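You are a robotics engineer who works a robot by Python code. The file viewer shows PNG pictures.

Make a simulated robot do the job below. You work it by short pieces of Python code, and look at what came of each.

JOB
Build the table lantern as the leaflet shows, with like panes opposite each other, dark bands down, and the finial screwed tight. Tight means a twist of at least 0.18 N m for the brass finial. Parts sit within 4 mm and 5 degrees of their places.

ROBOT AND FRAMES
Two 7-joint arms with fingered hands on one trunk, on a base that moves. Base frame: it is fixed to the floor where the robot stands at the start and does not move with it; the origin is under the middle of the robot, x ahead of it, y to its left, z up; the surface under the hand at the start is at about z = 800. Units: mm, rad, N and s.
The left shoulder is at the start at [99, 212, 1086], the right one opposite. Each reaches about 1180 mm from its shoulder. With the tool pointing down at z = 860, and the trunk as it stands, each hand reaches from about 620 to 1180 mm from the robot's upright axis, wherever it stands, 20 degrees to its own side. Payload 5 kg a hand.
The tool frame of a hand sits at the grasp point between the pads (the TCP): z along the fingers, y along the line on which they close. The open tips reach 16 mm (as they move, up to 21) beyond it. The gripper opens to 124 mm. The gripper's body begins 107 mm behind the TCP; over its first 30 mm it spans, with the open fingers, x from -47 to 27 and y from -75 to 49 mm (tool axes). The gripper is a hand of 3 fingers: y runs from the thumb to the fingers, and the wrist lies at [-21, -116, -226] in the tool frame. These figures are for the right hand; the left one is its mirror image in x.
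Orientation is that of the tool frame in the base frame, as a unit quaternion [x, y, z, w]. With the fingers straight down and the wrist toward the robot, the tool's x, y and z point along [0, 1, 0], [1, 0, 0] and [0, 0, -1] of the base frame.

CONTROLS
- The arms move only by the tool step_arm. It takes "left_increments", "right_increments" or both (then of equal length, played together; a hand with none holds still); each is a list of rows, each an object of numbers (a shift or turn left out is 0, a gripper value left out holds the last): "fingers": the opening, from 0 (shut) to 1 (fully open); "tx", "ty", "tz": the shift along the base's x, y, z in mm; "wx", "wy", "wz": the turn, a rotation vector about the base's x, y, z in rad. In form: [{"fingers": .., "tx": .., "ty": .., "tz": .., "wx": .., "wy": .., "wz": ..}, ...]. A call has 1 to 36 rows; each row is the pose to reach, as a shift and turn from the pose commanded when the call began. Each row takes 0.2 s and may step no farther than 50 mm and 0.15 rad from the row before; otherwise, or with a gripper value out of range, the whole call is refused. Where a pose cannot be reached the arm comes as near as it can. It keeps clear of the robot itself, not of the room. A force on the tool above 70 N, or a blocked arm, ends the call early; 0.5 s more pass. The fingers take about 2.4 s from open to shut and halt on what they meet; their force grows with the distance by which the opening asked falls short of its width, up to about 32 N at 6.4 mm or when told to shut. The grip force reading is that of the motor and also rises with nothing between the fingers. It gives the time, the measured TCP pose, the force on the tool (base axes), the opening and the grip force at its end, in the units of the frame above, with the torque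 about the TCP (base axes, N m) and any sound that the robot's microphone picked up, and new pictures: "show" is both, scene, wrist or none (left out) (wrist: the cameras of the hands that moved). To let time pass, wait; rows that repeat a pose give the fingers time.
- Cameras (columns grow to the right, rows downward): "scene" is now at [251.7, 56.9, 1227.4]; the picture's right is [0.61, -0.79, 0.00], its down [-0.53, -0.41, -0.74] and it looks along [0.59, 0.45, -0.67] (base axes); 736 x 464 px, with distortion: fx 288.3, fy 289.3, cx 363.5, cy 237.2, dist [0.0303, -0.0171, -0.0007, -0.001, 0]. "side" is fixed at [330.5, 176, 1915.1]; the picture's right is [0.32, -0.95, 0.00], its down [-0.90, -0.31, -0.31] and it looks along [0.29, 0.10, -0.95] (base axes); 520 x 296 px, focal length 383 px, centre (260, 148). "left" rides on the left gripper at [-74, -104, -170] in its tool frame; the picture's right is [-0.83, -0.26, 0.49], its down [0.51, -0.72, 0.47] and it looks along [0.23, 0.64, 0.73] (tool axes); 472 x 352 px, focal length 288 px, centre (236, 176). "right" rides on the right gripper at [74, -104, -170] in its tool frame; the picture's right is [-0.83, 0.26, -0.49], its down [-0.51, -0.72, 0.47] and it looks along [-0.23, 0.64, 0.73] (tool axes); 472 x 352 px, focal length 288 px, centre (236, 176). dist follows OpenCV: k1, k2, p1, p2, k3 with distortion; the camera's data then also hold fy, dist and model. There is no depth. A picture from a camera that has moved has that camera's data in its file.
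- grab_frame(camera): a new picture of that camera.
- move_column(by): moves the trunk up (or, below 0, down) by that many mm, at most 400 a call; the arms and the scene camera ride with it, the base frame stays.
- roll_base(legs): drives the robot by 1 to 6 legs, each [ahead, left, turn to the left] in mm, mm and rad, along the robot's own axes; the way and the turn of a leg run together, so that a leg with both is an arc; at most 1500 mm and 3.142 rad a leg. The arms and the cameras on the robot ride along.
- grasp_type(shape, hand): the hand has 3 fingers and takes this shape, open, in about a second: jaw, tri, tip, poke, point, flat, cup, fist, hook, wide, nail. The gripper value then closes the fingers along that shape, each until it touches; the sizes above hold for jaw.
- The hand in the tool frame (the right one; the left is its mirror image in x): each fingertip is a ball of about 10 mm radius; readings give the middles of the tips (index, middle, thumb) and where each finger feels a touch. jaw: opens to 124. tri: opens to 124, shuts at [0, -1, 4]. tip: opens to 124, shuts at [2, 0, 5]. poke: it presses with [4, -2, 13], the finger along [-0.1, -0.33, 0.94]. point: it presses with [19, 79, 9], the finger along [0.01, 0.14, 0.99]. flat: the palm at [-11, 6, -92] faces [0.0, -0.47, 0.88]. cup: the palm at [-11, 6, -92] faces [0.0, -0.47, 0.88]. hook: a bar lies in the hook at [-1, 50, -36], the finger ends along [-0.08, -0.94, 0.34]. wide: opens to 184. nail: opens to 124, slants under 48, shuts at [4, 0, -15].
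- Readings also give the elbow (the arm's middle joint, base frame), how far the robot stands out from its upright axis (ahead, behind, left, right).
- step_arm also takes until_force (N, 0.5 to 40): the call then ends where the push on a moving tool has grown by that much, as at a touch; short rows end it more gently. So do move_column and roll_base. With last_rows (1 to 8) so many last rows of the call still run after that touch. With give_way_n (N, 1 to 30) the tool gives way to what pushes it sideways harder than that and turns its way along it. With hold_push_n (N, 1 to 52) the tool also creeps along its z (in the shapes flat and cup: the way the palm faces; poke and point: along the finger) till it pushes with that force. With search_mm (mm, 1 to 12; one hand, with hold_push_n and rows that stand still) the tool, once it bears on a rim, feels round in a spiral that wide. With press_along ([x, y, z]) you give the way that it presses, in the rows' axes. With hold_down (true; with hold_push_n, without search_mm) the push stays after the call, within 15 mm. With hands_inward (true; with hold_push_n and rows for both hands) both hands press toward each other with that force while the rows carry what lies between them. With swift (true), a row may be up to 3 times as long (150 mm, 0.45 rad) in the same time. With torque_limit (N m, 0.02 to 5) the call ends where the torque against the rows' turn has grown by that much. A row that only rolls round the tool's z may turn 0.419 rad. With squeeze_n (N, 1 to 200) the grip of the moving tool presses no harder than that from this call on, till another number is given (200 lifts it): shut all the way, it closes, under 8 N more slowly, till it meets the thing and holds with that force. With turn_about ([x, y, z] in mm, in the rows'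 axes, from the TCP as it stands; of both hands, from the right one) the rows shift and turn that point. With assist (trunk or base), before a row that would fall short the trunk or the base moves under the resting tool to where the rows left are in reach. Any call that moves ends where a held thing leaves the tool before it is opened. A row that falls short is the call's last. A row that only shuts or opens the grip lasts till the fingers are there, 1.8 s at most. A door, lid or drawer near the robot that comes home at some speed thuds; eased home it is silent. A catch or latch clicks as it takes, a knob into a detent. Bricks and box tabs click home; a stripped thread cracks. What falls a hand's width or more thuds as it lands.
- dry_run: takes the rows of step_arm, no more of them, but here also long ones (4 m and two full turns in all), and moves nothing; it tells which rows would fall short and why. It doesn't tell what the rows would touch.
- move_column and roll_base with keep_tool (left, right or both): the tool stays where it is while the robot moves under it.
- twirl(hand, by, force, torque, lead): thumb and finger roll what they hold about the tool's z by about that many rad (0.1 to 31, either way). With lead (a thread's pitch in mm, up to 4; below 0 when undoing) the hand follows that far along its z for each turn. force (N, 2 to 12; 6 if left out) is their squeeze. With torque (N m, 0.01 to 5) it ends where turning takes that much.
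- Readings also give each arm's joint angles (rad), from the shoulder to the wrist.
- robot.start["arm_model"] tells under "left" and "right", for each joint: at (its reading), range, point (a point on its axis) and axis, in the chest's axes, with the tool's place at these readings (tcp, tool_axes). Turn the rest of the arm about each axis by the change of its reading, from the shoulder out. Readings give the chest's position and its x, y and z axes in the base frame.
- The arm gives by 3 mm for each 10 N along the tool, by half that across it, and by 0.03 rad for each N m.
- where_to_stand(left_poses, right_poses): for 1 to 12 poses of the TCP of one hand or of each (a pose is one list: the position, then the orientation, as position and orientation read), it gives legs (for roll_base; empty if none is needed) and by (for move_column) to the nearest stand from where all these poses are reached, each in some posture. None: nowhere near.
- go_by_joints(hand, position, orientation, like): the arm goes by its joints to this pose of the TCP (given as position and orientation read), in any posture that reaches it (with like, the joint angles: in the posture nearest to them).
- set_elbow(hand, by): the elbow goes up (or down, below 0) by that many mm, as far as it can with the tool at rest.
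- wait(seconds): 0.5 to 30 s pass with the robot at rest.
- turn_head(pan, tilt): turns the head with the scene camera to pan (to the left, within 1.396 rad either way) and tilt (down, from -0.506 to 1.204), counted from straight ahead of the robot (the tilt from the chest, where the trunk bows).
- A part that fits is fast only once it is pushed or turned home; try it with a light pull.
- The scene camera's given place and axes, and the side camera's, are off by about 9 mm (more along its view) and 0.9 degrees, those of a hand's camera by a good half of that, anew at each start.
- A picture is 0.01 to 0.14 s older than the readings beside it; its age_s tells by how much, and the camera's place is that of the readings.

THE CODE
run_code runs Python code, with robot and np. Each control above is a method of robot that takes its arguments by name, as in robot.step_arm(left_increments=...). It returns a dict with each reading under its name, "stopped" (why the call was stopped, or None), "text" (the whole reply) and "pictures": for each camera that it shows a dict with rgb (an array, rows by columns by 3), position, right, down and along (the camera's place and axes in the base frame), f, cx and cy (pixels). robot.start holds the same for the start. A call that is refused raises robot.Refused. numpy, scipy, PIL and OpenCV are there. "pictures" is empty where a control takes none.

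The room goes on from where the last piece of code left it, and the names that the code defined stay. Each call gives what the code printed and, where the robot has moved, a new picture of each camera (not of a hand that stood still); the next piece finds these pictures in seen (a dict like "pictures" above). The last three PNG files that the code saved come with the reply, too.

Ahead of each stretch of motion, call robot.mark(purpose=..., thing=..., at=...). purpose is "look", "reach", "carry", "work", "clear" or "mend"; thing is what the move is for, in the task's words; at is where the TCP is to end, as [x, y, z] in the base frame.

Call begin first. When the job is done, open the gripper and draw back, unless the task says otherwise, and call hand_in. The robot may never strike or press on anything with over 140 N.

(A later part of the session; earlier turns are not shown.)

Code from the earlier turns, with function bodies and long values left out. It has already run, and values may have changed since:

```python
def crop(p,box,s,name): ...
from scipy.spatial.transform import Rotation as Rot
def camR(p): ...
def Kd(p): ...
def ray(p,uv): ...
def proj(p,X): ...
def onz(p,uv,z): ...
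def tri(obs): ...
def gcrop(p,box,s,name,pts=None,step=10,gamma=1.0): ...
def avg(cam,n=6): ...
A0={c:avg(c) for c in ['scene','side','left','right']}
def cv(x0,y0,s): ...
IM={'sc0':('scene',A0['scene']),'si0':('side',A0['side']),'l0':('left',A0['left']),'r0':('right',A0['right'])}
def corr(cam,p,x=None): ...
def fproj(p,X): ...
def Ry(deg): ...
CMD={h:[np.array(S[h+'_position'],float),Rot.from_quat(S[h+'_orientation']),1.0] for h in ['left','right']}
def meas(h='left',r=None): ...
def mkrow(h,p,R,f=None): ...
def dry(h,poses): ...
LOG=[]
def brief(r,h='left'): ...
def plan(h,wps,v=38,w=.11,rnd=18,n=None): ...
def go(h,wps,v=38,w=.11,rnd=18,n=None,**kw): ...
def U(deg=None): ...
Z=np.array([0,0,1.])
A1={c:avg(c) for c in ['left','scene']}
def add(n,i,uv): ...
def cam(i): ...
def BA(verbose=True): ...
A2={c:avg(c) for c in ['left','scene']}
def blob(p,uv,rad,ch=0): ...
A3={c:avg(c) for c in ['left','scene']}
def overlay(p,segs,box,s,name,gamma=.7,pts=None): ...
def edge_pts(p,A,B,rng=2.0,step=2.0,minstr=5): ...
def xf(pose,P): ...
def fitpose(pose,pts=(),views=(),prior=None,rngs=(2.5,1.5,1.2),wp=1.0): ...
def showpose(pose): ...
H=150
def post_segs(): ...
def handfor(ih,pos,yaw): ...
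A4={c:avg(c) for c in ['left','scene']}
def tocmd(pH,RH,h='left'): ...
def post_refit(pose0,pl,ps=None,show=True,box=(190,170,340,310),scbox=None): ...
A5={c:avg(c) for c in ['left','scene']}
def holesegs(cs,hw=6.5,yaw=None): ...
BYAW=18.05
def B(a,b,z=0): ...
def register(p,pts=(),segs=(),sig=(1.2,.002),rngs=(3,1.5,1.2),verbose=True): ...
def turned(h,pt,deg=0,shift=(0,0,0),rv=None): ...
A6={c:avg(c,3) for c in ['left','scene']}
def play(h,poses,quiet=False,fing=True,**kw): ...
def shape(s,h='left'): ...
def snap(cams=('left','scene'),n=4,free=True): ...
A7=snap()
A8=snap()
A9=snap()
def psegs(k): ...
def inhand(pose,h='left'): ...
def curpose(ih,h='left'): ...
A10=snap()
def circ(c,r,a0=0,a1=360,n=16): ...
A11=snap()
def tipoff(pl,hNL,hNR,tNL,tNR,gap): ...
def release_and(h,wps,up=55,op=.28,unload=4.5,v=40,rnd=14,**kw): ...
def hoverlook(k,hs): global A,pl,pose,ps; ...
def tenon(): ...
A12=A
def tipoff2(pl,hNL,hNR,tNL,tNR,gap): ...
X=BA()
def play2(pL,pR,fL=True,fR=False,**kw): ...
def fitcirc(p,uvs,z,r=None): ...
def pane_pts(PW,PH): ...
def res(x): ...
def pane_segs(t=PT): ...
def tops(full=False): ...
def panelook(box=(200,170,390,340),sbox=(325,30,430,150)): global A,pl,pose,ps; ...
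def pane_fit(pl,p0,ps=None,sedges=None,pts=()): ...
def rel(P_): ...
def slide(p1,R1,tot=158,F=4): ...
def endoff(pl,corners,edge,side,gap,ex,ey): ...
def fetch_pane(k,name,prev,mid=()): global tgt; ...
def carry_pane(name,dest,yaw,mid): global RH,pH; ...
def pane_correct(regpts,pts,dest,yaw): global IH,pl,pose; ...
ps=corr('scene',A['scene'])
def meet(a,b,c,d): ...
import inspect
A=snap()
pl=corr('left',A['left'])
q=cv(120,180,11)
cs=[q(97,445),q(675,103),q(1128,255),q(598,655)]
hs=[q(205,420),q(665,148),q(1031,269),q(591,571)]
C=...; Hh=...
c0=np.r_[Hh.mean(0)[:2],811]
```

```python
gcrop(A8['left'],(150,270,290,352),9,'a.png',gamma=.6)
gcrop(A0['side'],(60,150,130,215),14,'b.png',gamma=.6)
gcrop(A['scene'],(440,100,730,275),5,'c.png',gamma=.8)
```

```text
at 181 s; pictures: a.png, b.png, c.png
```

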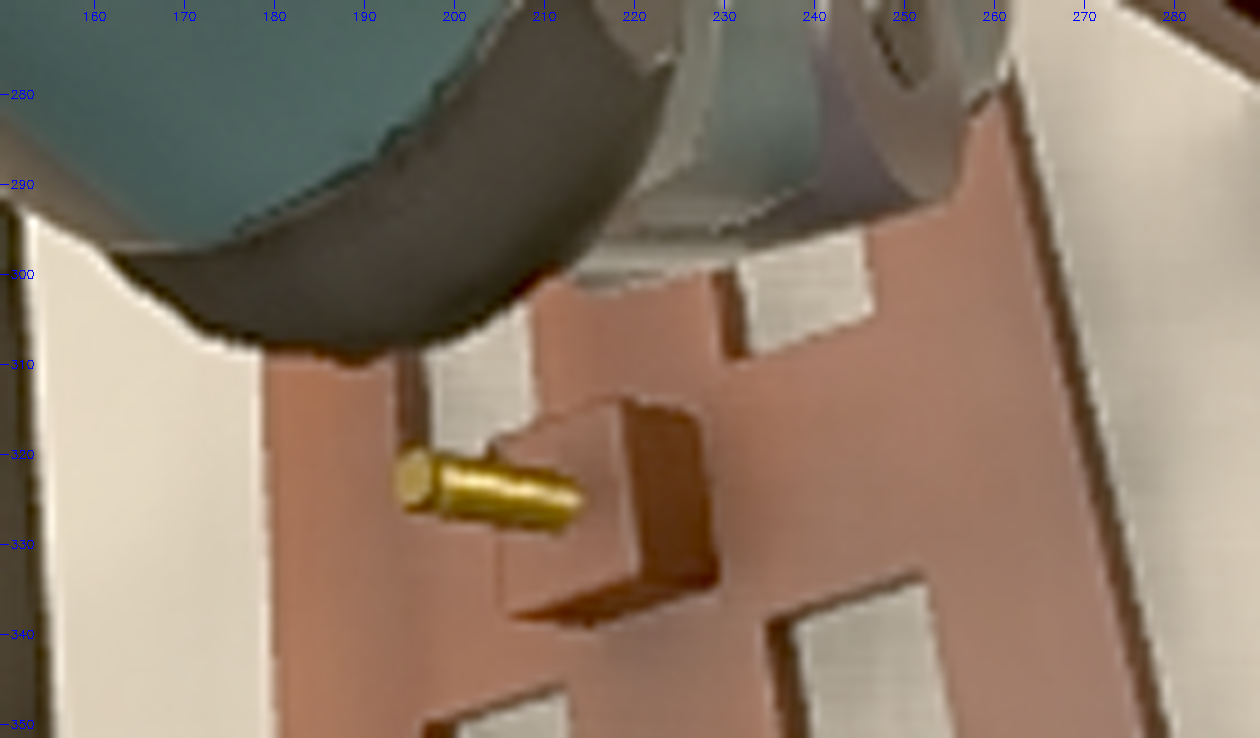

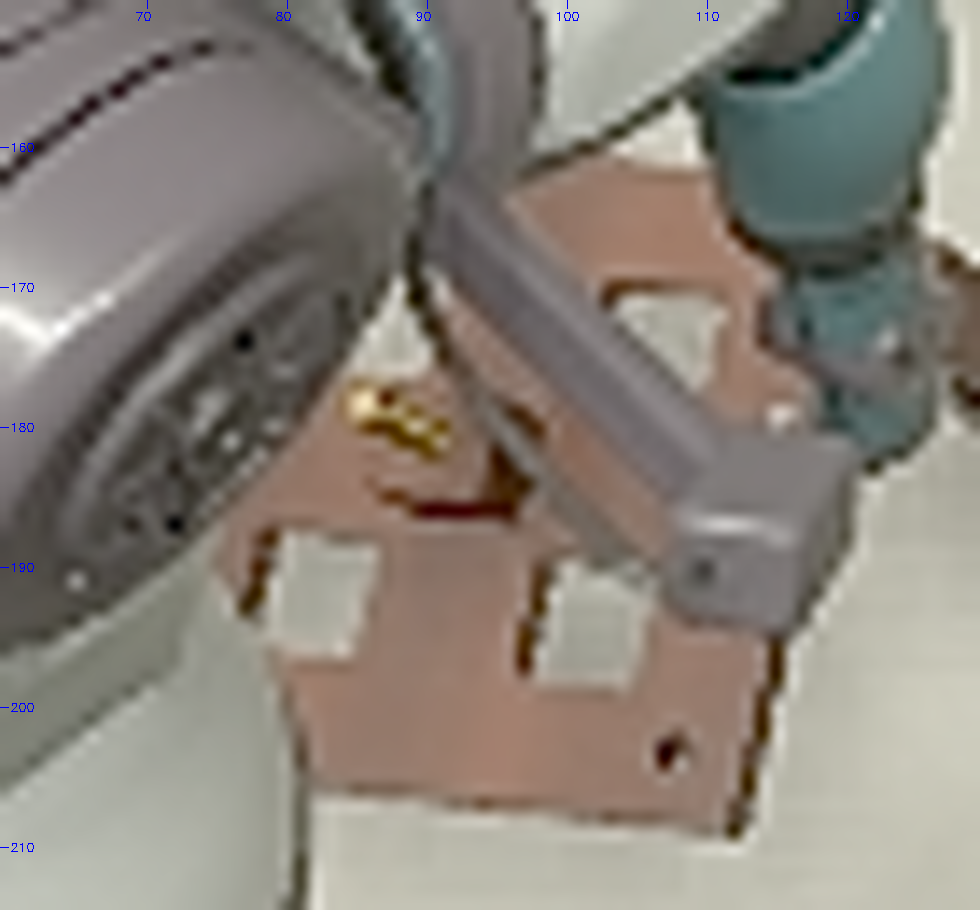

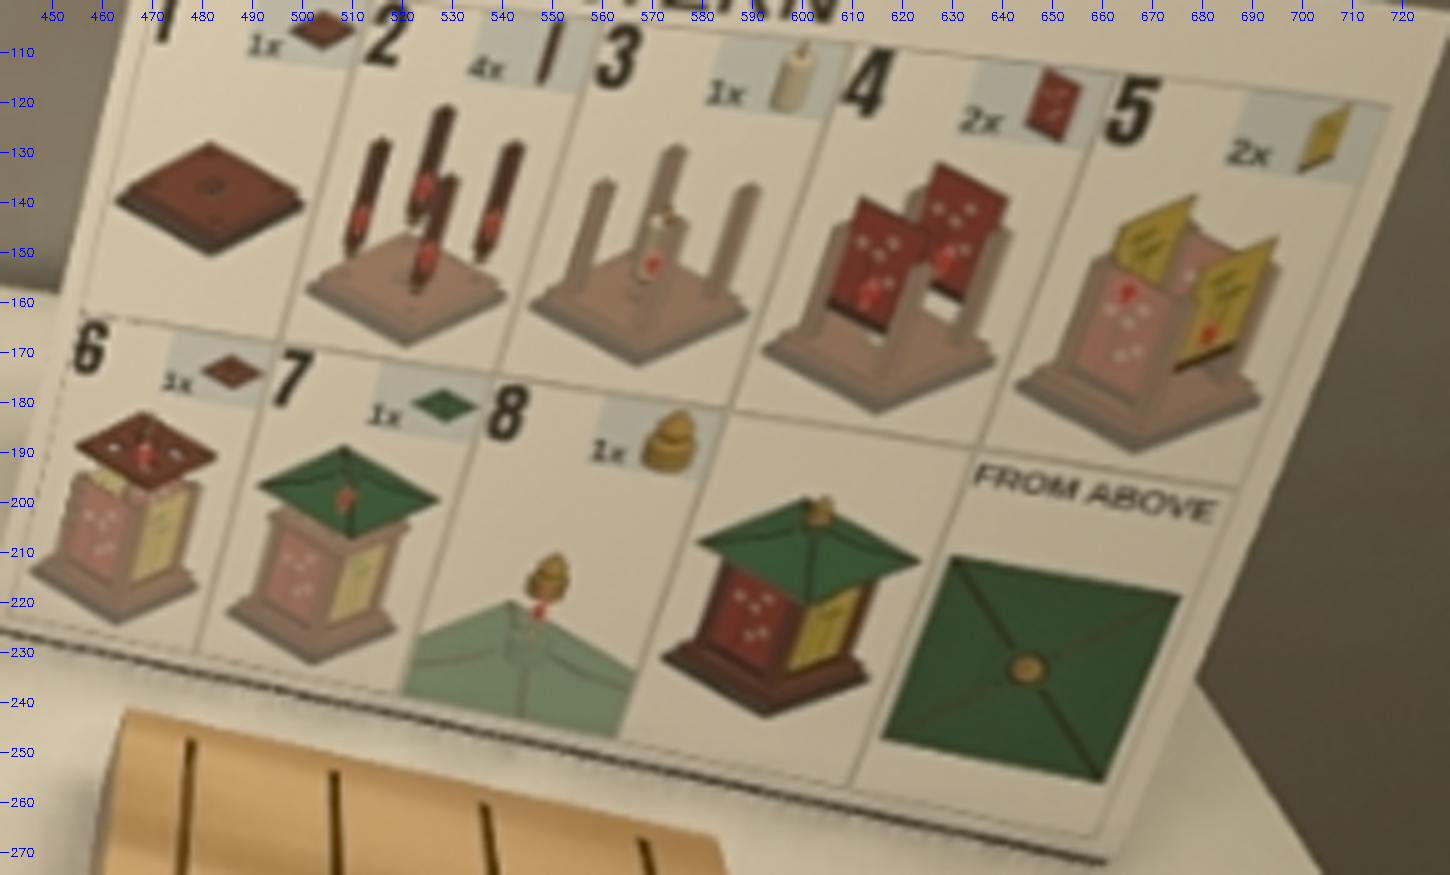

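```python
p8=cam('l8'); q8=cv(150,270,9); qs=cv(120,180,11)
for nm,a,b in [('stud top',q8(415,478),qs(508,120)),('blk top NR',q8(640,590),qs(570,318)),('blk top FR',q8(622,398),qs(665,248)),('blk top NL',q8(500,615),qs(502,277)),('blk bot NR',q8(720,580),qs(618,382)),('blk bot FR',q8(700,412),qs(713,320))]:
    print(nm,*tri([(p8,a),(ps,b)]))
print(X)
```

```text
stud top [420.06 729.4  866.31] [array([-0.1,  0.4]), array([ 0.2, -0. ])]
blk top NR [409.25 716.86 829.51] [array([-0.1,  0.3]), array([ 0.2, -0. ])]
blk top FR [432.42 719.17 833.05] [array([-0.3,  0.9]), array([ 0.5, -0.1])]
blk top NL [406.78 738.79 831.37] [array([ 0. , -0.1]), array([-0.,  0.])]
blk bot NR [410.96 713.64 813.77] [array([-0.2,  0.7]), array([ 0.4, -0.1])]
blk bot FR [433.   716.93 815.06] [array([-0.1,  0.4]), array([ 0.3, -0.1])]
{'hFL': array([834.9 , 496.  , 833.46]), 'hFR': array([869.51, 391.48, 833.21]), 'hNL': array([730.42, 461.83, 833.65]), 'hNR': array([764.39, 357.31, 833.47]), 'hC': array([799.35, 426.35, 833.5 ]), 'cFL': array([847.16, 521.26, 833.32]), 'cFR': array([893.82, 378.  , 833.39]), 'cNL': array([704.25, 474.49, 833.36]), 'cNR': array([751.33, 331.63, 833.16]), 'candle': array([675.79, 263.35, 874.36]), 'finial': array([607.18, 254.98, 838.18]), 'p2': array([478.5 , 543.47, 983.56]), 'p3': array([493.99, 496.43, 983.63]), 'p4': array([509.48, 449.56, 983.85]), 'rkNR': array([496.63, 419.14, 824.22]), 'rkFR': array([537.45, 432.88, 824.49]), 'rkNL': array([434.13, 608.68, 824.4 ]), 'rfF': array([869.32, 790.47, 803.34]), 'rfR': array([848.82, 611.73, 803.41]), 'rfN': array([672.17, 630.99, 803.22]), 'rfL': array([691.92, 808.67, 803.43]), 'rfH': array([770.8 , 710.99, 850.77]), 'tpNR': array([367.92, 643.38, 809.68]), 'tphNR': array([378.05, 662.77, 812.48]), 'L1': array([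 878.96,  261.07, 1038.02]), 'L2': array([842.06, 164.41, 923.75]), 'L3': array([865.86,  88.07, 924.97]), 'L4': array([895.12,  10.33, 922.85]), 'L5': array([815.84, 240.12, 925.59]), 'L6': array([ 888.83,  273.66, 1065.84]), 'L7': array([855.2 , 212.27, 973.04]), 'L8': array([844.65,  38.63, 859.62]), 'r1F': array([691.06, 118.03, 952.92]), 'r1N': array([596.99,  86.31, 952.63]), 'y1F': array([707.09,  70.33, 952.64]), 'y1N': array([612.12,  39.19, 952.58]), 'r2F': array([721.83,  26.4 , 952.43]), 'r2N': array([626.68,  -4.98, 952.43]), 'y2F': array([738.07, -24.91, 952.89]), 'y2N': array([643.11, -55.54, 952.78]), 'r1B': array([594.91,  88.6 , 839.34]), 'y1B': array([609.39,  40.91, 839.6 ]), 'r2B': array([625.29,  -7.06, 839.54]), 'y2B': array([641.66, -54.7 , 839.58]), 'pkFL': array([693.89, 147.07, 839.29]), 'pkNL': array([576.07, 109.86, 839.65]), 'p4FL': array([515.25, 460.37, 974.87]), 'p4FR': array([520.59, 443.87, 974.91]), 'p4NR': array([503.69, 438.49, 974.82]), 'p4NL': array([498.46, 454.86, 974.27]), 'b4NL': array([498.41, 455.18, 824.6 ]), 'b4NR': array([503.82, 438.58, 824.49]), 'b3NL': array([483.04, 503.  , 824.31]), 'b3NR': array([488.85, 486.01, 824.65]), 'b1NR': array([457.7 , 581.16, 824.52]), 'b2NR': array([473.  , 533.77, 824.72]), 'b2NL': array([467.85, 549.7 , 824.39]), 'p1': array([462.98, 591.58, 983.6 ])}
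at 181 s; pictures: none, as the robot has not moved
```

```python
print([k for k in LOG[-1].keys()])
seenv=set()
for r_ in LOG:
    ft=r_.get('left_fingertips'); op=r_.get('left_opening', r_.get('left_gripper'))
    if ft is None: continue
    key=(round(ft[2][1]/2),round(ft[1][1]/2))
    if key in seenv: continue
    seenv.add(key); print(op,ft,r_.get('left_grip_force'))
TP=np.array([419.8,729.6,811.])
Rg=Ry(12.2); pg=TP+17.5*Z-Rg.apply([3,-2,0])
dry('left',[(CMD['left'][0]+75*Z,CMD['left'][1]),(np.array([600,560,1040.]),Ry(14)),(pg+70*Z,Rg),(pg,Rg)])
```

```text
['stopped', 'text', 't', 'left_position', 'left_orientation', 'left_ft_force', 'left_ft_torque', 'left_opening', 'left_grasp_force', 'left_shape', 'left_fingertips', 'left_touch', 'left_joint angles', 'left_elbow', 'right_position', 'right_orientation', 'right_ft_force', 'right_ft_torque', 'right_opening', 'right_grasp_force', 'right_shape', 'right_fingertips', 'right_joint angles', 'right_elbow', "left joints allow a turn about the tool's z of", 'trunk travel left (down, up)', 'robot x, y, heading', 'stands out', 'chest position', 'chest axes', 'head pan, tilt', 'stopped in row 19 (left hand)', 'pictures']
50.0 [[-8.4, 32.9, 4.8], [15.0, 35.2, 4.4], [-1.5, -34.0, 3.5]] None
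35.3 [[-8.1, 27.3, 5.3], [16.0, 28.0, 4.7], [0.0, -28.3, 3.5]] None
7.4 [[-8.1, 12.7, 5.3], [14.7, 5.8, 2.0], [0.1, -13.0, 1.9]] None
6.0 [[-11.6, 12.4, 5.4], [14.5, 3.5, 1.5], [-1.1, -12.3, 2.2]] None
6.2 [[-11.0, 13.6, 4.9], [14.5, 3.5, 1.5], [-3.2, -14.1, 3.3]] None
46.3 [[-8.9, 32.9, 4.8], [15.7, 32.1, 4.5], [-0.3, -32.5, 3.5]] None
113.0 [[-1.2, 70.2, 3.1], [13.1, -3.8, -53.6], [0.3, -72.0, 1.8]] None
37.1 [[-2.0, 25.2, 4.5], [13.0, -4.6, -58.2], [-0.7, -28.8, 2.8]] None
12.4 [[-4.0, 12.2, 3.9], [13.0, -4.6, -62.6], [1.0, -16.1, 3.3]] None
11.7 [[-3.0, 13.3, 4.1], [13.6, -2.8, -71.0], [2.6, -16.5, 3.4]] None
34.1 [[-0.7, 28.5, 5.8], [12.9, -4.9, -57.3], [0.1, -29.8, 3.9]] None
10.4 [[-5.4, 14.4, 6.0], [12.6, -3.0, -72.0], [-3.3, -17.1, 2.7]] None
33.1 [[-0.9, 26.0, 5.5], [11.8, -5.2, -57.5], [0.3, -26.2, 2.1]] None
12.1 [[-15.9, 10.2, 3.1], [11.9, -2.4, -70.8], [-2.5, -13.9, 2.3]] None
114.6 [[-7.7, 68.1, 5.2], [15.6, 62.6, 5.4], [0.0, -70.6, 2.8]] None
65.0 [[-7.2, 41.6, 5.3], [15.4, 42.3, 5.6], [0.0, -43.9, 4.1]] None
53.6 [[-7.7, 36.2, 4.3], [14.5, 37.1, 5.1], [-0.6, -37.0, 3.6]] None
29.9 [[-8.5, 22.9, 5.1], [14.8, 19.6, 5.3], [-0.2, -31.4, 3.2]] None
29.6 [[-8.5, 21.9, 5.1], [15.8, 20.3, 3.4], [-0.6, -28.6, 3.6]] None
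28.5 [[-9.5, 22.2, 5.3], [16.4, 21.0, 3.6], [0.8, -29.1, 3.7]] None
52.0 [[-9.2, 35.9, 5.6], [15.8, 34.9, 4.8], [-0.1, -38.1, 3.7]] None
25.3 [[-8.8, 22.6, 4.8], [15.4, 22.0, 4.6], [0.0, -23.3, 3.1]] None
20.5 [[-8.7, 20.0, 5.9], [15.2, 18.3, 3.0], [0.1, -21.4, 3.0]] None
0.0 [[-8.0, 6.9, 5.5], [16.2, 7.0, 5.3], [-0.1, -12.4, 2.2]] None
0.0 [[-9.1, 5.6, 5.4], [15.5, 6.6, 4.3], [-0.3, -9.9, 3.3]] None
0.0 [[-9.1, 5.6, 5.4], [15.6, 7.0, 5.6], [-0.3, -9.9, 3.3]] None
17.5 [[-9.4, 18.7, 5.5], [15.7, 18.2, 5.3], [-0.8, -19.8, 3.5]] None
22.0 [[-7.4, 19.2, 5.7], [16.0, 20.9, 4.7], [-0.5, -21.6, 3.0]] None
0.6 [[-8.8, 6.4, 5.0], [15.1, 9.1, 4.1], [-0.5, -11.2, 3.4]] None
24.3 [[-8.1, 21.7, 4.7], [14.4, 21.2, 3.7], [-0.4, -21.6, 2.5]] None
every row is in reach
left fingertips at the last pose, as now bent (base frame): [[431.0, 721.0, 822.0], [426.0, 745.0, 823.0], [412.0, 725.0, 824.0]]
at 181 s; pictures: scene, side
```

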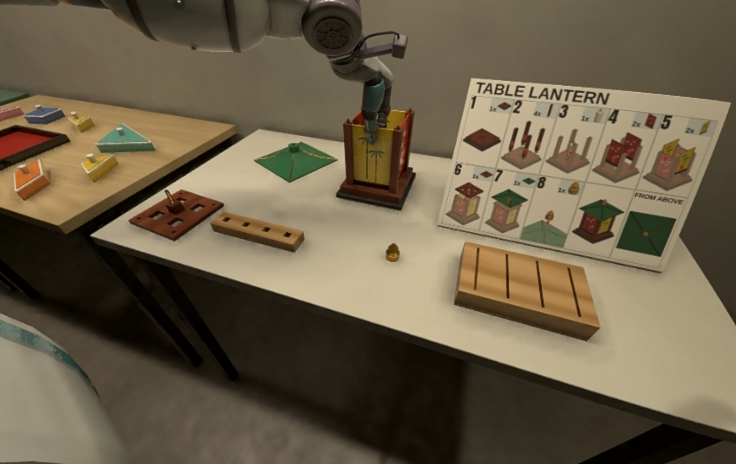

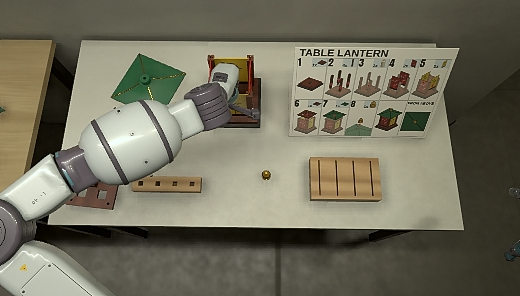

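```python
p0=CMD['left'][0].copy(); R0=CMD['left'][1]
robot.mark(purpose='clear',thing='second yellow pane',at=[float(x) for x in p0+60*Z])
r=play('left',[(p0,R0,.2),(p0+8*Z,R0,.2),(p0+28*Z,R0,.2),(p0+52*Z,R0,.22)],quiet=True); print(r['stopped'])
robot.mark(purpose='reach',thing='top plate',at=[float(x) for x in pg])
r=go('left',[(p0+np.array([-20,15,85]),Ry(16),.3),(np.array([600,540,1030.]),Ry(14),.4),(pg+np.array([15,-15,110]),Rg,.42),(pg+50*Z,Rg,.42)],v=42)
A=snap(); pl=corr('left',A['left']); A13=A
def plate_segs(S=70,T=8):
    sg=[]; c=[(-S,-S),(S,-S),(S,S),(-S,S)]
    for i in range(4):
        a,b=c[i],c[(i+1)%4]; sg+=[((a[0],a[1],0),(b[0],b[1],0))]
        sg+=[((a[0]/S*12,a[1]/S*12,20),(b[0]/S*12,b[1]/S*12,20))]
        for k in range(8):
            t0,t1=k*np.pi/4,(k+1)*np.pi/4; h=np.array([a[0]/S*55,a[1]/S*55,0]); sg.append((h+3.5*np.array([np.cos(t0),np.sin(t0),0]),h+3.5*np.array([np.cos(t1),np.sin(t1),0])))
    sg.append(((0,0,20),(0,0,55))); return sg
tpose=np.r_[TP,0,0,np.radians(12.2)]
overlay(pl,[(xf(tpose,a),xf(tpose,b)) for a,b in plate_segs()],(150,130,400,352),5,'a.png',gamma=.6)
```

```text
None
Traceback (most recent call last):
  File "code96", line 5, in <module>
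    r=go('left',[(p0+np.array([-20,15,85]),Ry(16),.3),(np.array([600,540,1030.]),Ry(14),.4),(pg+np.array([15,-15,110]),Rg,.42),(pg+50*Z,Rg,.42)],v=42)
                                           ~~^^^^
  File "code7", line 3, in Ry
    def Ry(deg): return Rot.from_euler('z',deg,degrees=True)*Rot.from_matrix(R0)
                                                             ~~~~~~~~~~~~~~~^^^^
ValueError: setting an array element with a sequence.
at 183 s; pictures: scene, left, side
```

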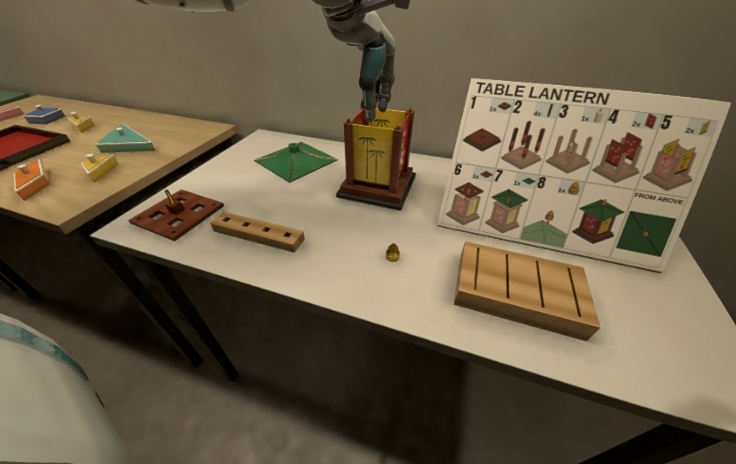

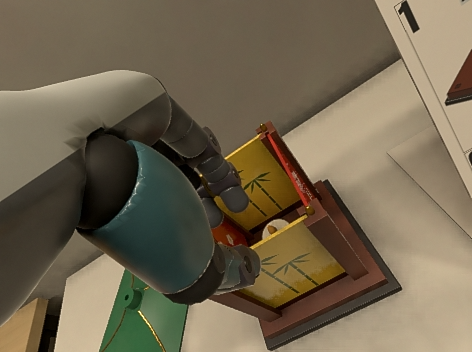

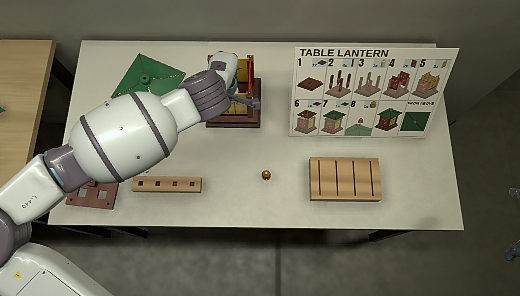

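```python
R0=np.array([[0,1,0],[1,0,0],[0,0,-1.]]); assert (Ry(12.2)*Rg.inv()).magnitude()<1e-6
robot.mark(purpose='reach',thing='top plate',at=[float(x) for x in pg])
r=go('left',[(p0+np.array([-20,15,85]),Ry(16),.3),(np.array([600,540,1030.]),Ry(14),.4),(pg+np.array([15,-15,110]),Rg,.42),(pg+50*Z,Rg,.42)],v=42)
A=snap(); pl=corr('left',A['left']); A13=A
def plate_segs(S=70,T=8):
    sg=[]; c=[(-S,-S),(S,-S),(S,S),(-S,S)]
    for i in range(4):
        a,b=c[i],c[(i+1)%4]; sg+=[((a[0],a[1],0),(b[0],b[1],0))]
        sg+=[((a[0]/S*12,a[1]/S*12,20),(b[0]/S*12,b[1]/S*12,20))]
        for k in range(8):
            t0,t1=k*np.pi/4,(k+1)*np.pi/4; h=np.array([a[0]/S*55,a[1]/S*55,0]); sg.append((h+3.5*np.array([np.cos(t0),np.sin(t0),0]),h+3.5*np.array([np.cos(t1),np.sin(t1),0])))
    sg.append(((0,0,20),(0,0,55))); return sg
tpose=np.r_[TP,0,0,np.radians(12.2)]
overlay(pl,[(xf(tpose,a),xf(tpose,b)) for a,b in plate_segs()],(150,130,400,352),5,'a.png',gamma=.6)
```

```text
t=186.5 stop=None left p=[421.5 728.5 876.9] yaw=12.3 z_axis=[-0.002, 0.001, -1.0] F=[-0.1, -0.1, 0.7] T=[0.02, 0.01, -0.04] open=51.8 grip=0.1
    left_fingertips: [[-8.9, 34.6, 4.7], [16.5, 34.8, 5.1], [0.3, -35.9, 3.1]]
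    left joints allow a turn about the tool's z of: [2.094, -1.92]
at 186 s; pictures: scene, left, side, a.png
```

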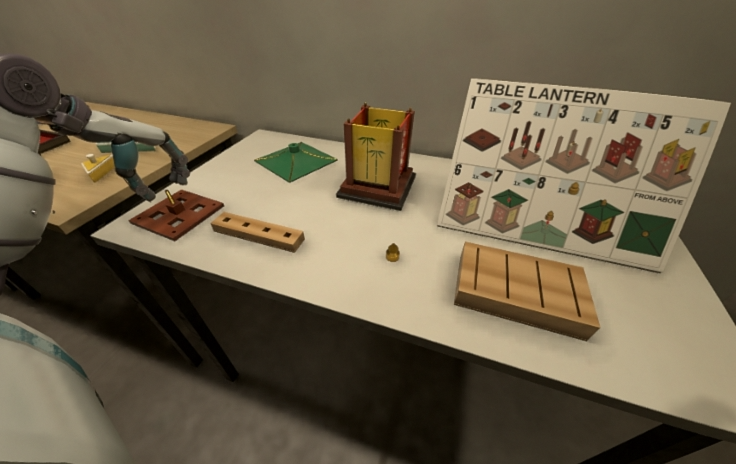

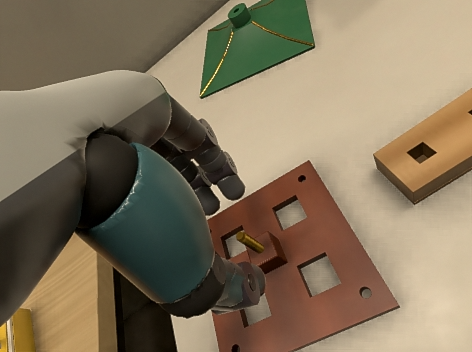

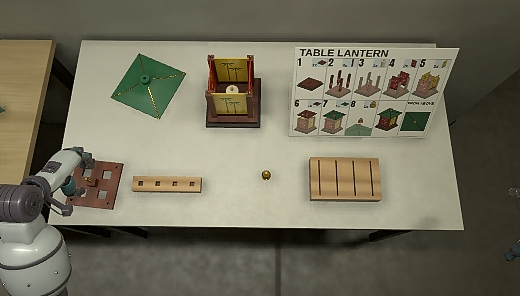

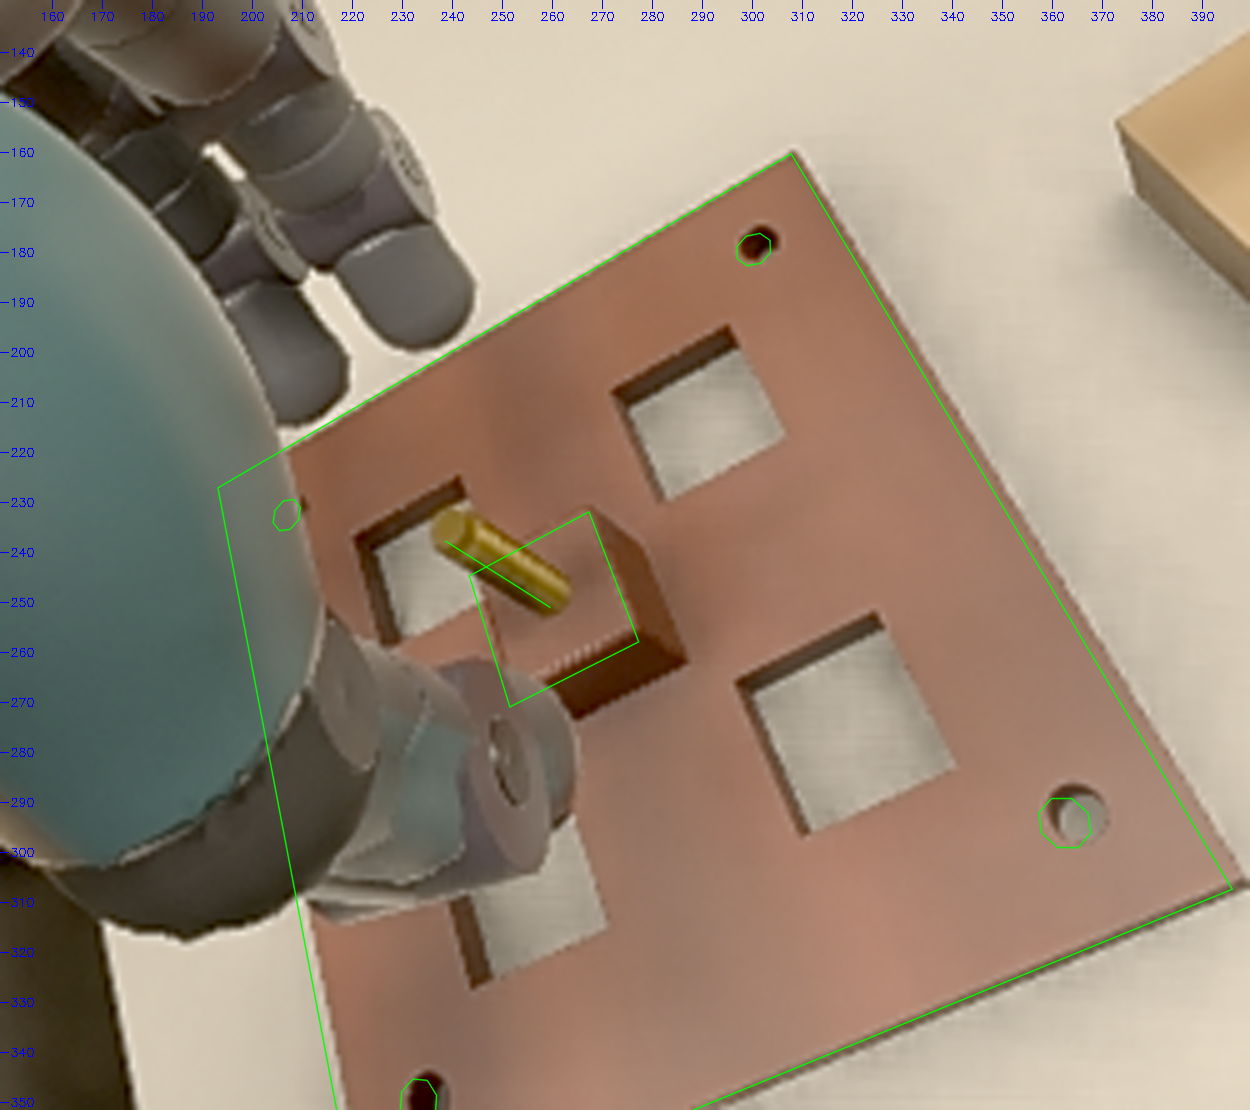

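```python
q=cv(150,130,5)
pts=[(pl,(55,-55,0),q(759,243)),(pl,(-55,-55,0),q(1076,815)),(pl,(70,-70,0),q(795,150)),(pl,(-55,55,0),q(428,1100)),(pl,(-70,-70,0),q(1247,880))]
tpose=fitpose(tpose,pts,prior=lambda x:x[3:5]*300); showpose(tpose)
Rt=Rot.from_rotvec(tpose[3:])
for w in [(611,392),(729,323),(788,436),(667,502),(735,684),(877,611),(957,768),(808,836),(353,538),(461,476),(472,990),(610,926),(688,662),(577,720),(640,545)]:
    print(w,Rt.inv().apply(onz(pl,q(*w),tpose[2])-tpose[:3]).round(1))
for w in [(590,510),(641,634),(472,572)]: print(w,Rt.inv().apply(onz(pl,q(*w),tpose[2]+20)-tpose[:3]).round(1))
print(proj(pl,xf(tpose,(0,0,55))),q(452,535))
```

```text
fit rms 0.16 n 12
origin [420.08 727.9  811.23] yaw 12.5 axis (deg) [ 0. -0.]
(611, 392) [ 42.5 -17.4   0. ]
(729, 323) [ 43.  -43.2   0. ]
(788, 436) [ 17.1 -43.4   0. ]
(667, 502) [ 16.9 -18.9   0. ]
(735, 684) [-17.4 -17.3   0. ]
(877, 611) [-17.  -43.2   0. ]
(957, 768) [-43.  -43.1   0. ]
(808, 836) [-42.9 -18.5  -0. ]
(353, 538) [42.4 42.8 -0. ]
(461, 476) [42.6 16.8  0. ]
(472, 990) [-42.9  42.7  -0. ]
(610, 926) [-42.8  16.6  -0. ]
(688, 662) [-10.7 -11.4   0. ]
(577, 720) [-11.   10.6  -0. ]
(640, 545) [ 12.1 -11.3   0. ]
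(590, 510) [ 12.  -10.7  20. ]
(641, 634) [-11.2 -11.1  20. ]
(472, 572) [12.3 12.8 20. ]
[240.32 236.54] (239.9, 236.5)
at 186 s; pictures: none, as the robot has not moved
```

```python
Rg=Ry(12.5); pg=tpose[:3]+18*Z-Rg.apply([3.3,-1,0])
robot.mark(purpose='reach',thing='top plate',at=[float(x) for x in pg])
r=play('left',[(pg+38*Z,Rg,.4),(pg+20*Z,Rg,.38),(pg+6*Z,Rg,.35),(pg,Rg,.33)],quiet=True); print(r['stopped'])
r=play('left',[(pg,Rg,0.)],squeeze_n=14)
A=snap(free=False); pl=corr('left',A['left'])
overlay(pl,[(xf(tpose,a),xf(tpose,b)) for a,b in plate_segs()],(150,100,420,352),4,'a.png',gamma=.6)
```

```text
None
t=189.2 stop=None left p=[420.5 725.7 827.3] yaw=12.3 z_axis=[-0.002, 0.001, -1.0] F=[-0.5, 0.2, -0.2] T=[-0.01, -0.01, 0.0] open=20.6 grip=13.8
    left_mean force: [-0.12, -0.06, 0.26]
    left_fingertips: [[-9.1, 19.5, 4.9], [16.2, 19.5, 5.2], [0.1, -21.7, 2.7]]
    left_touch: [[-9.2, 10.0, 5.2], [13.7, 11.2, 4.5], [0.3, -12.6, 3.3]]
    right_mean force: [0.0, 0.01, 0.15]
    left joints allow a turn about the tool's z of: [2.443, -2.094]
at 189 s; pictures: scene, left, side, a.png
```

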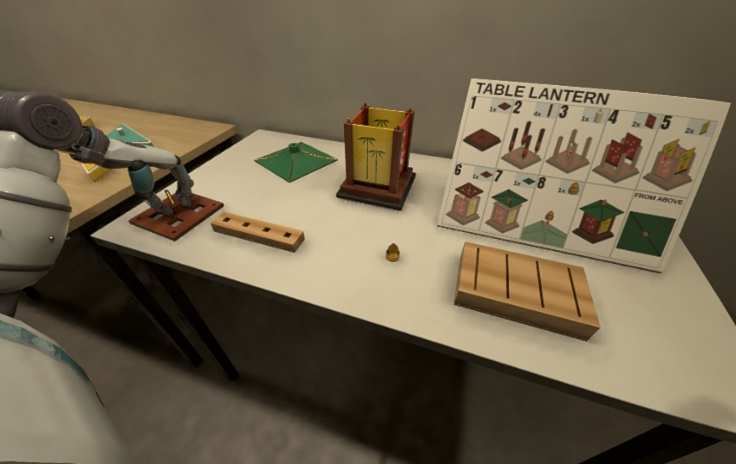

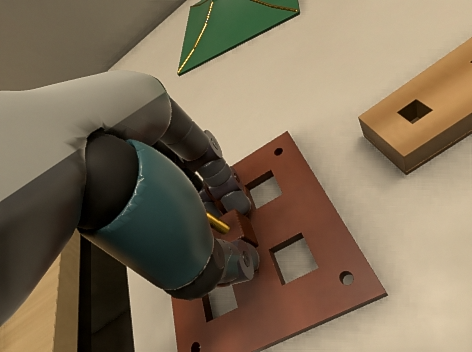

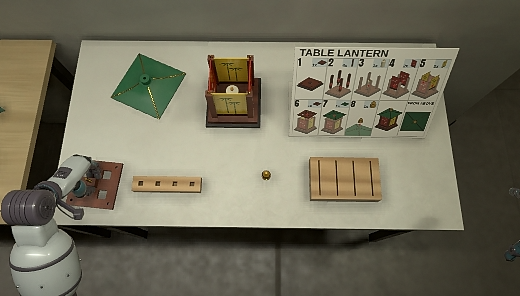

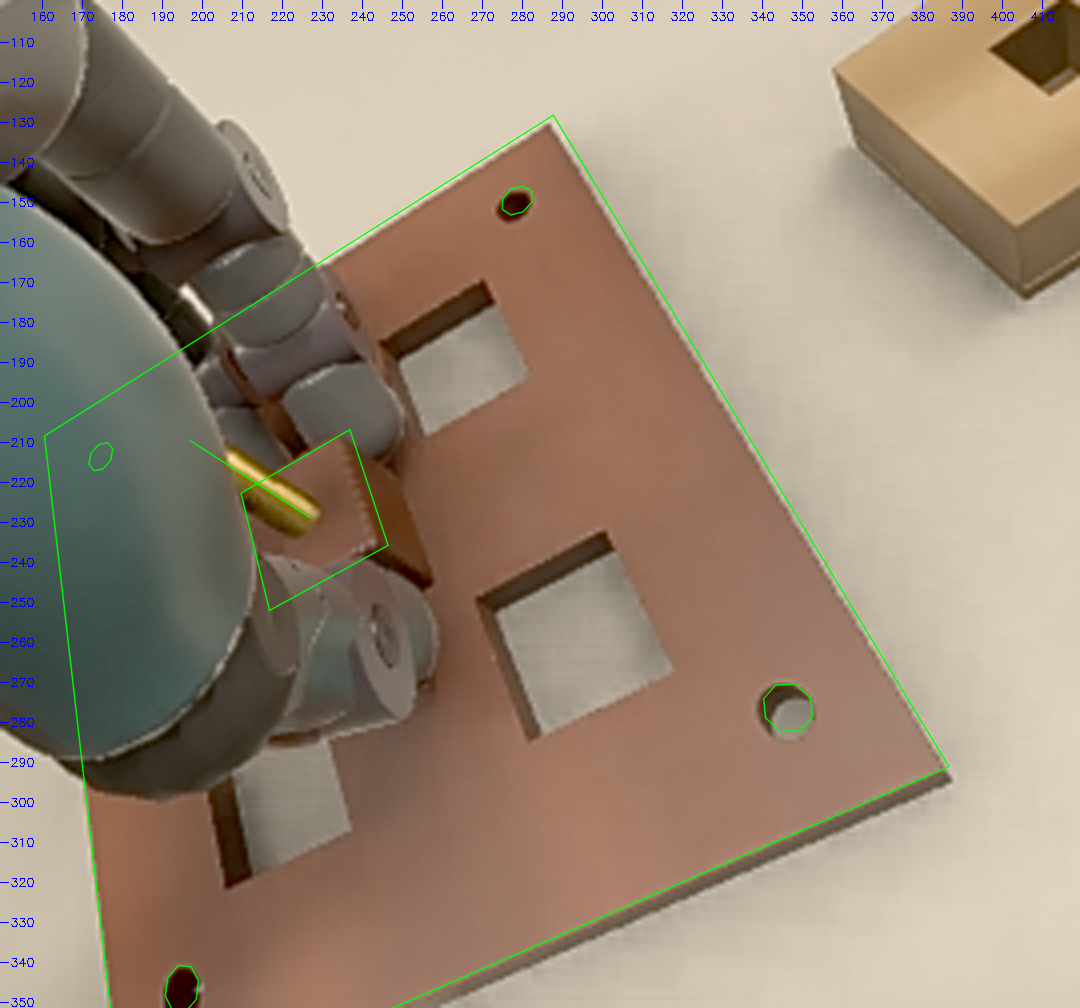

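```python
A14=A
robot.mark(purpose='carry',thing='top plate',at=[800,424,1009])
r=play('left',[(pg+d*Z,Rg,None) for d in (5,16,35,55,68)],fing=False)
A=snap(); pl=corr('left',A['left'])
t2=tpose.copy(); t2[2]+=68
overlay(pl,[(xf(t2,a),xf(t2,b)) for a,b in plate_segs()],(150,100,420,352),4,'a.png',gamma=.6)
```

```text
t=190.6 stop=None left p=[420.9 726.2 896.5] yaw=12.3 z_axis=[-0.002, 0.001, -1.0] F=[0.0, -0.4, -1.3] T=[0.01, 0.02, -0.01] open=19.8 grip=13.8
    left_fingertips: [[-8.0, 20.1, 5.0], [16.2, 19.5, 5.2], [-0.3, -20.0, 2.8]]
    left_touch: [[-7.9, 12.3, 4.9], [14.2, 11.0, 4.7], [-0.3, -11.5, 3.1]]
    left joints allow a turn about the tool's z of: [2.094, -1.745]
at 191 s; pictures: scene, left, side, a.png
```

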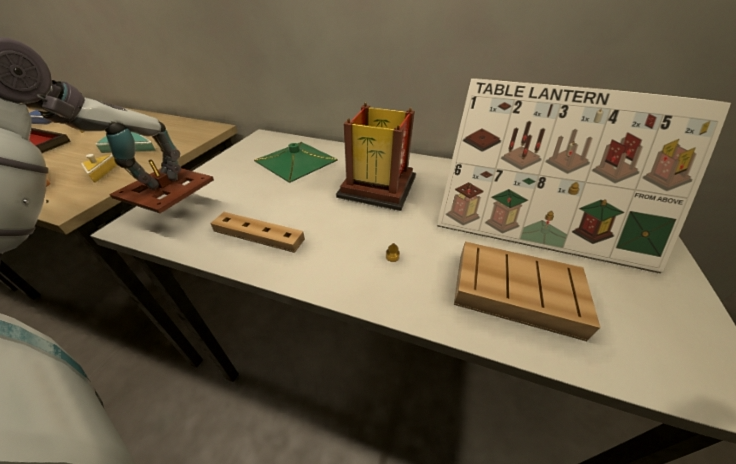

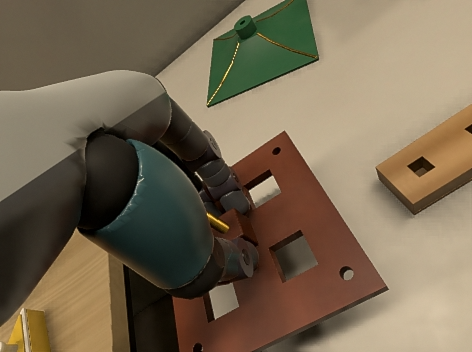

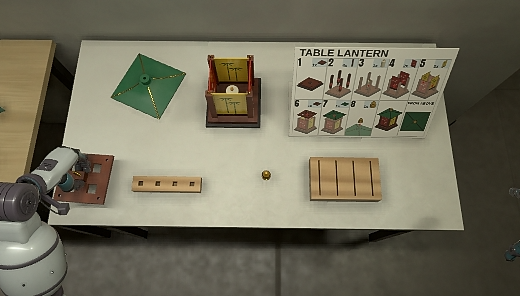

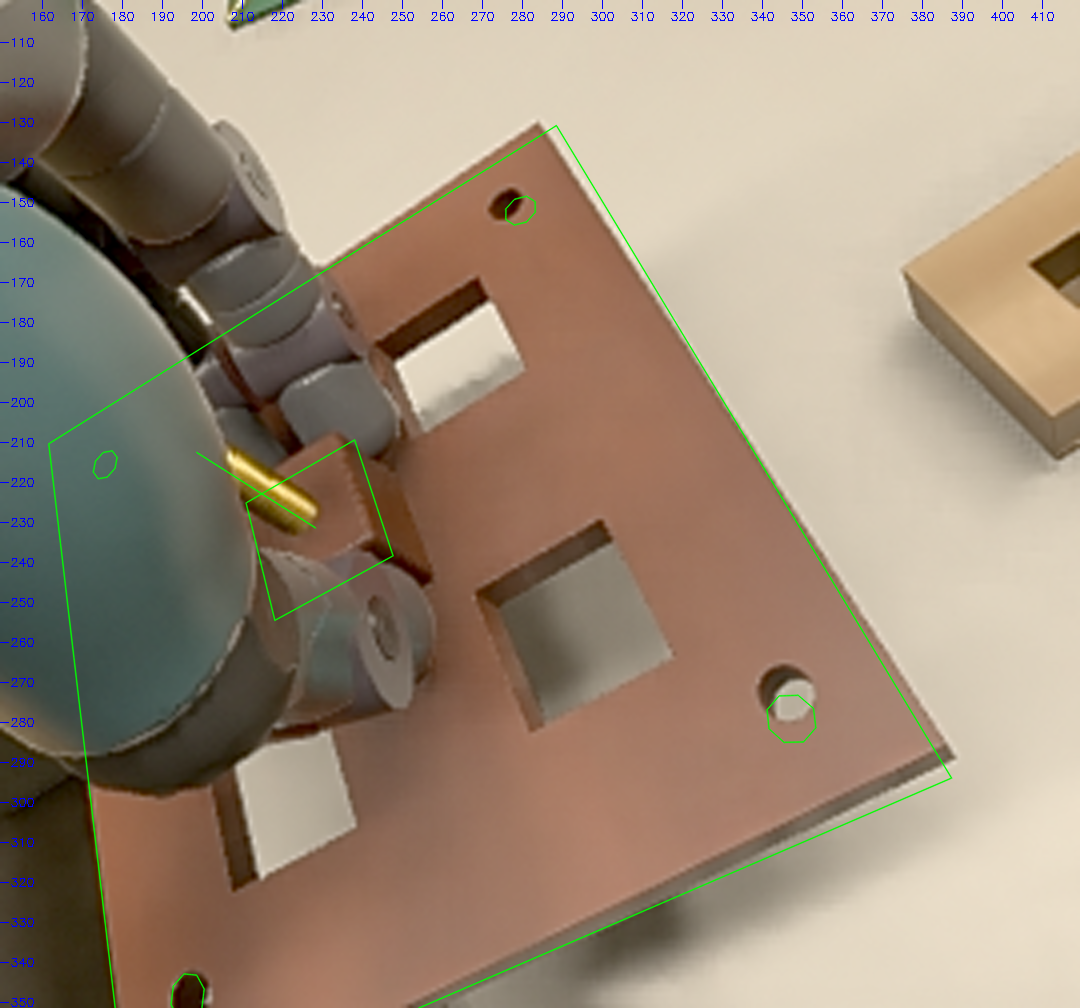

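```python
q=cv(150,100,4)
def plate_pts(pl):
    return [(pl,(55,-55,0),q(507,205)),(pl,(-55,-55,0),q(786,693)),(pl,(-55,55,0),q(190,998)),(pl,(70,-70,0),q(538,122)),(pl,(-70,-70,0),q(947,742)),
     (pl,(43,-43,0),q(479,277)),(pl,(17,-43,0),q(526,368)),(pl,(-17,-17,0),q(474,593)),(pl,(-17,-43,0),q(603,518)),(pl,(-43,-43,0),q(673,655)),(pl,(-43,-17,0),q(530,732)),(pl,(-43,43,0),q(234,892)),(pl,(-43,17,0),q(358,826))]
t2=fitpose(t2,plate_pts(pl)); showpose(t2)
IH=inhand(t2); print(IH[0],IH[1].as_matrix().round(3))
dest=B(0,0,H+8); ph,Rh=handfor(IH,dest+22*Z,BYAW); print(ph,Rh.apply([0,0,1]))
robot.mark(purpose='carry',thing='top plate',at=[float(x) for x in ph-22*Z])
r=go('left',[(np.array([460,690,975.]),Ry(13)),(np.array([590,580,1055.]),Ry(15)),(np.array([745,465,1058.]),Rh),(ph,Rh)],v=36,rnd=22)
A=snap(); pl=corr('left',A['left']); ps=corr('scene',A['scene']); pose=curpose(IH)
sg=[(xf(pose,a),xf(pose,b)) for a,b in plate_segs()]+tops()
overlay(pl,sg,(150,100,420,352),4,'a.png',gamma=.6); overlay(ps,sg,(330,75,430,150),12,'b.png',gamma=.6); gcrop(ps,(330,75,430,150),12,'c.png',gamma=.6)
```

```text
fit rms 0.23 n 26
origin [420.98 728.36 879.91] yaw 14.3 axis (deg) [1.12 1.37]
[ 3.55 -0.02 17.32] [[ 0.03  1.    0.02]
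 [ 1.   -0.03  0.02]
 [ 0.03  0.02 -1.  ]]
[ 800.51  422.82 1030.69] [ 0.02  0.03 -1.  ]
t=194.8 stop=None left p=[ 801.3  423.4 1027.5] yaw=15.8 z_axis=[0.019, 0.026, -0.999] F=[-0.2, 0.2, -1.8] T=[-0.03, 0.01, 0.01] open=19.8 grip=14.5
    left_fingertips: [[-7.9, 19.8, 3.4], [14.5, 19.0, 5.3], [-0.3, -20.0, 2.8]]
    left_touch: [[-7.8, 12.0, 3.7], [15.7, 10.2, 4.7], [0.3, -11.8, 3.1]]
    left joints allow a turn about the tool's z of: [2.967, -2.094]
at 195 s; pictures: scene, left, side, a.png, b.png, c.png
```

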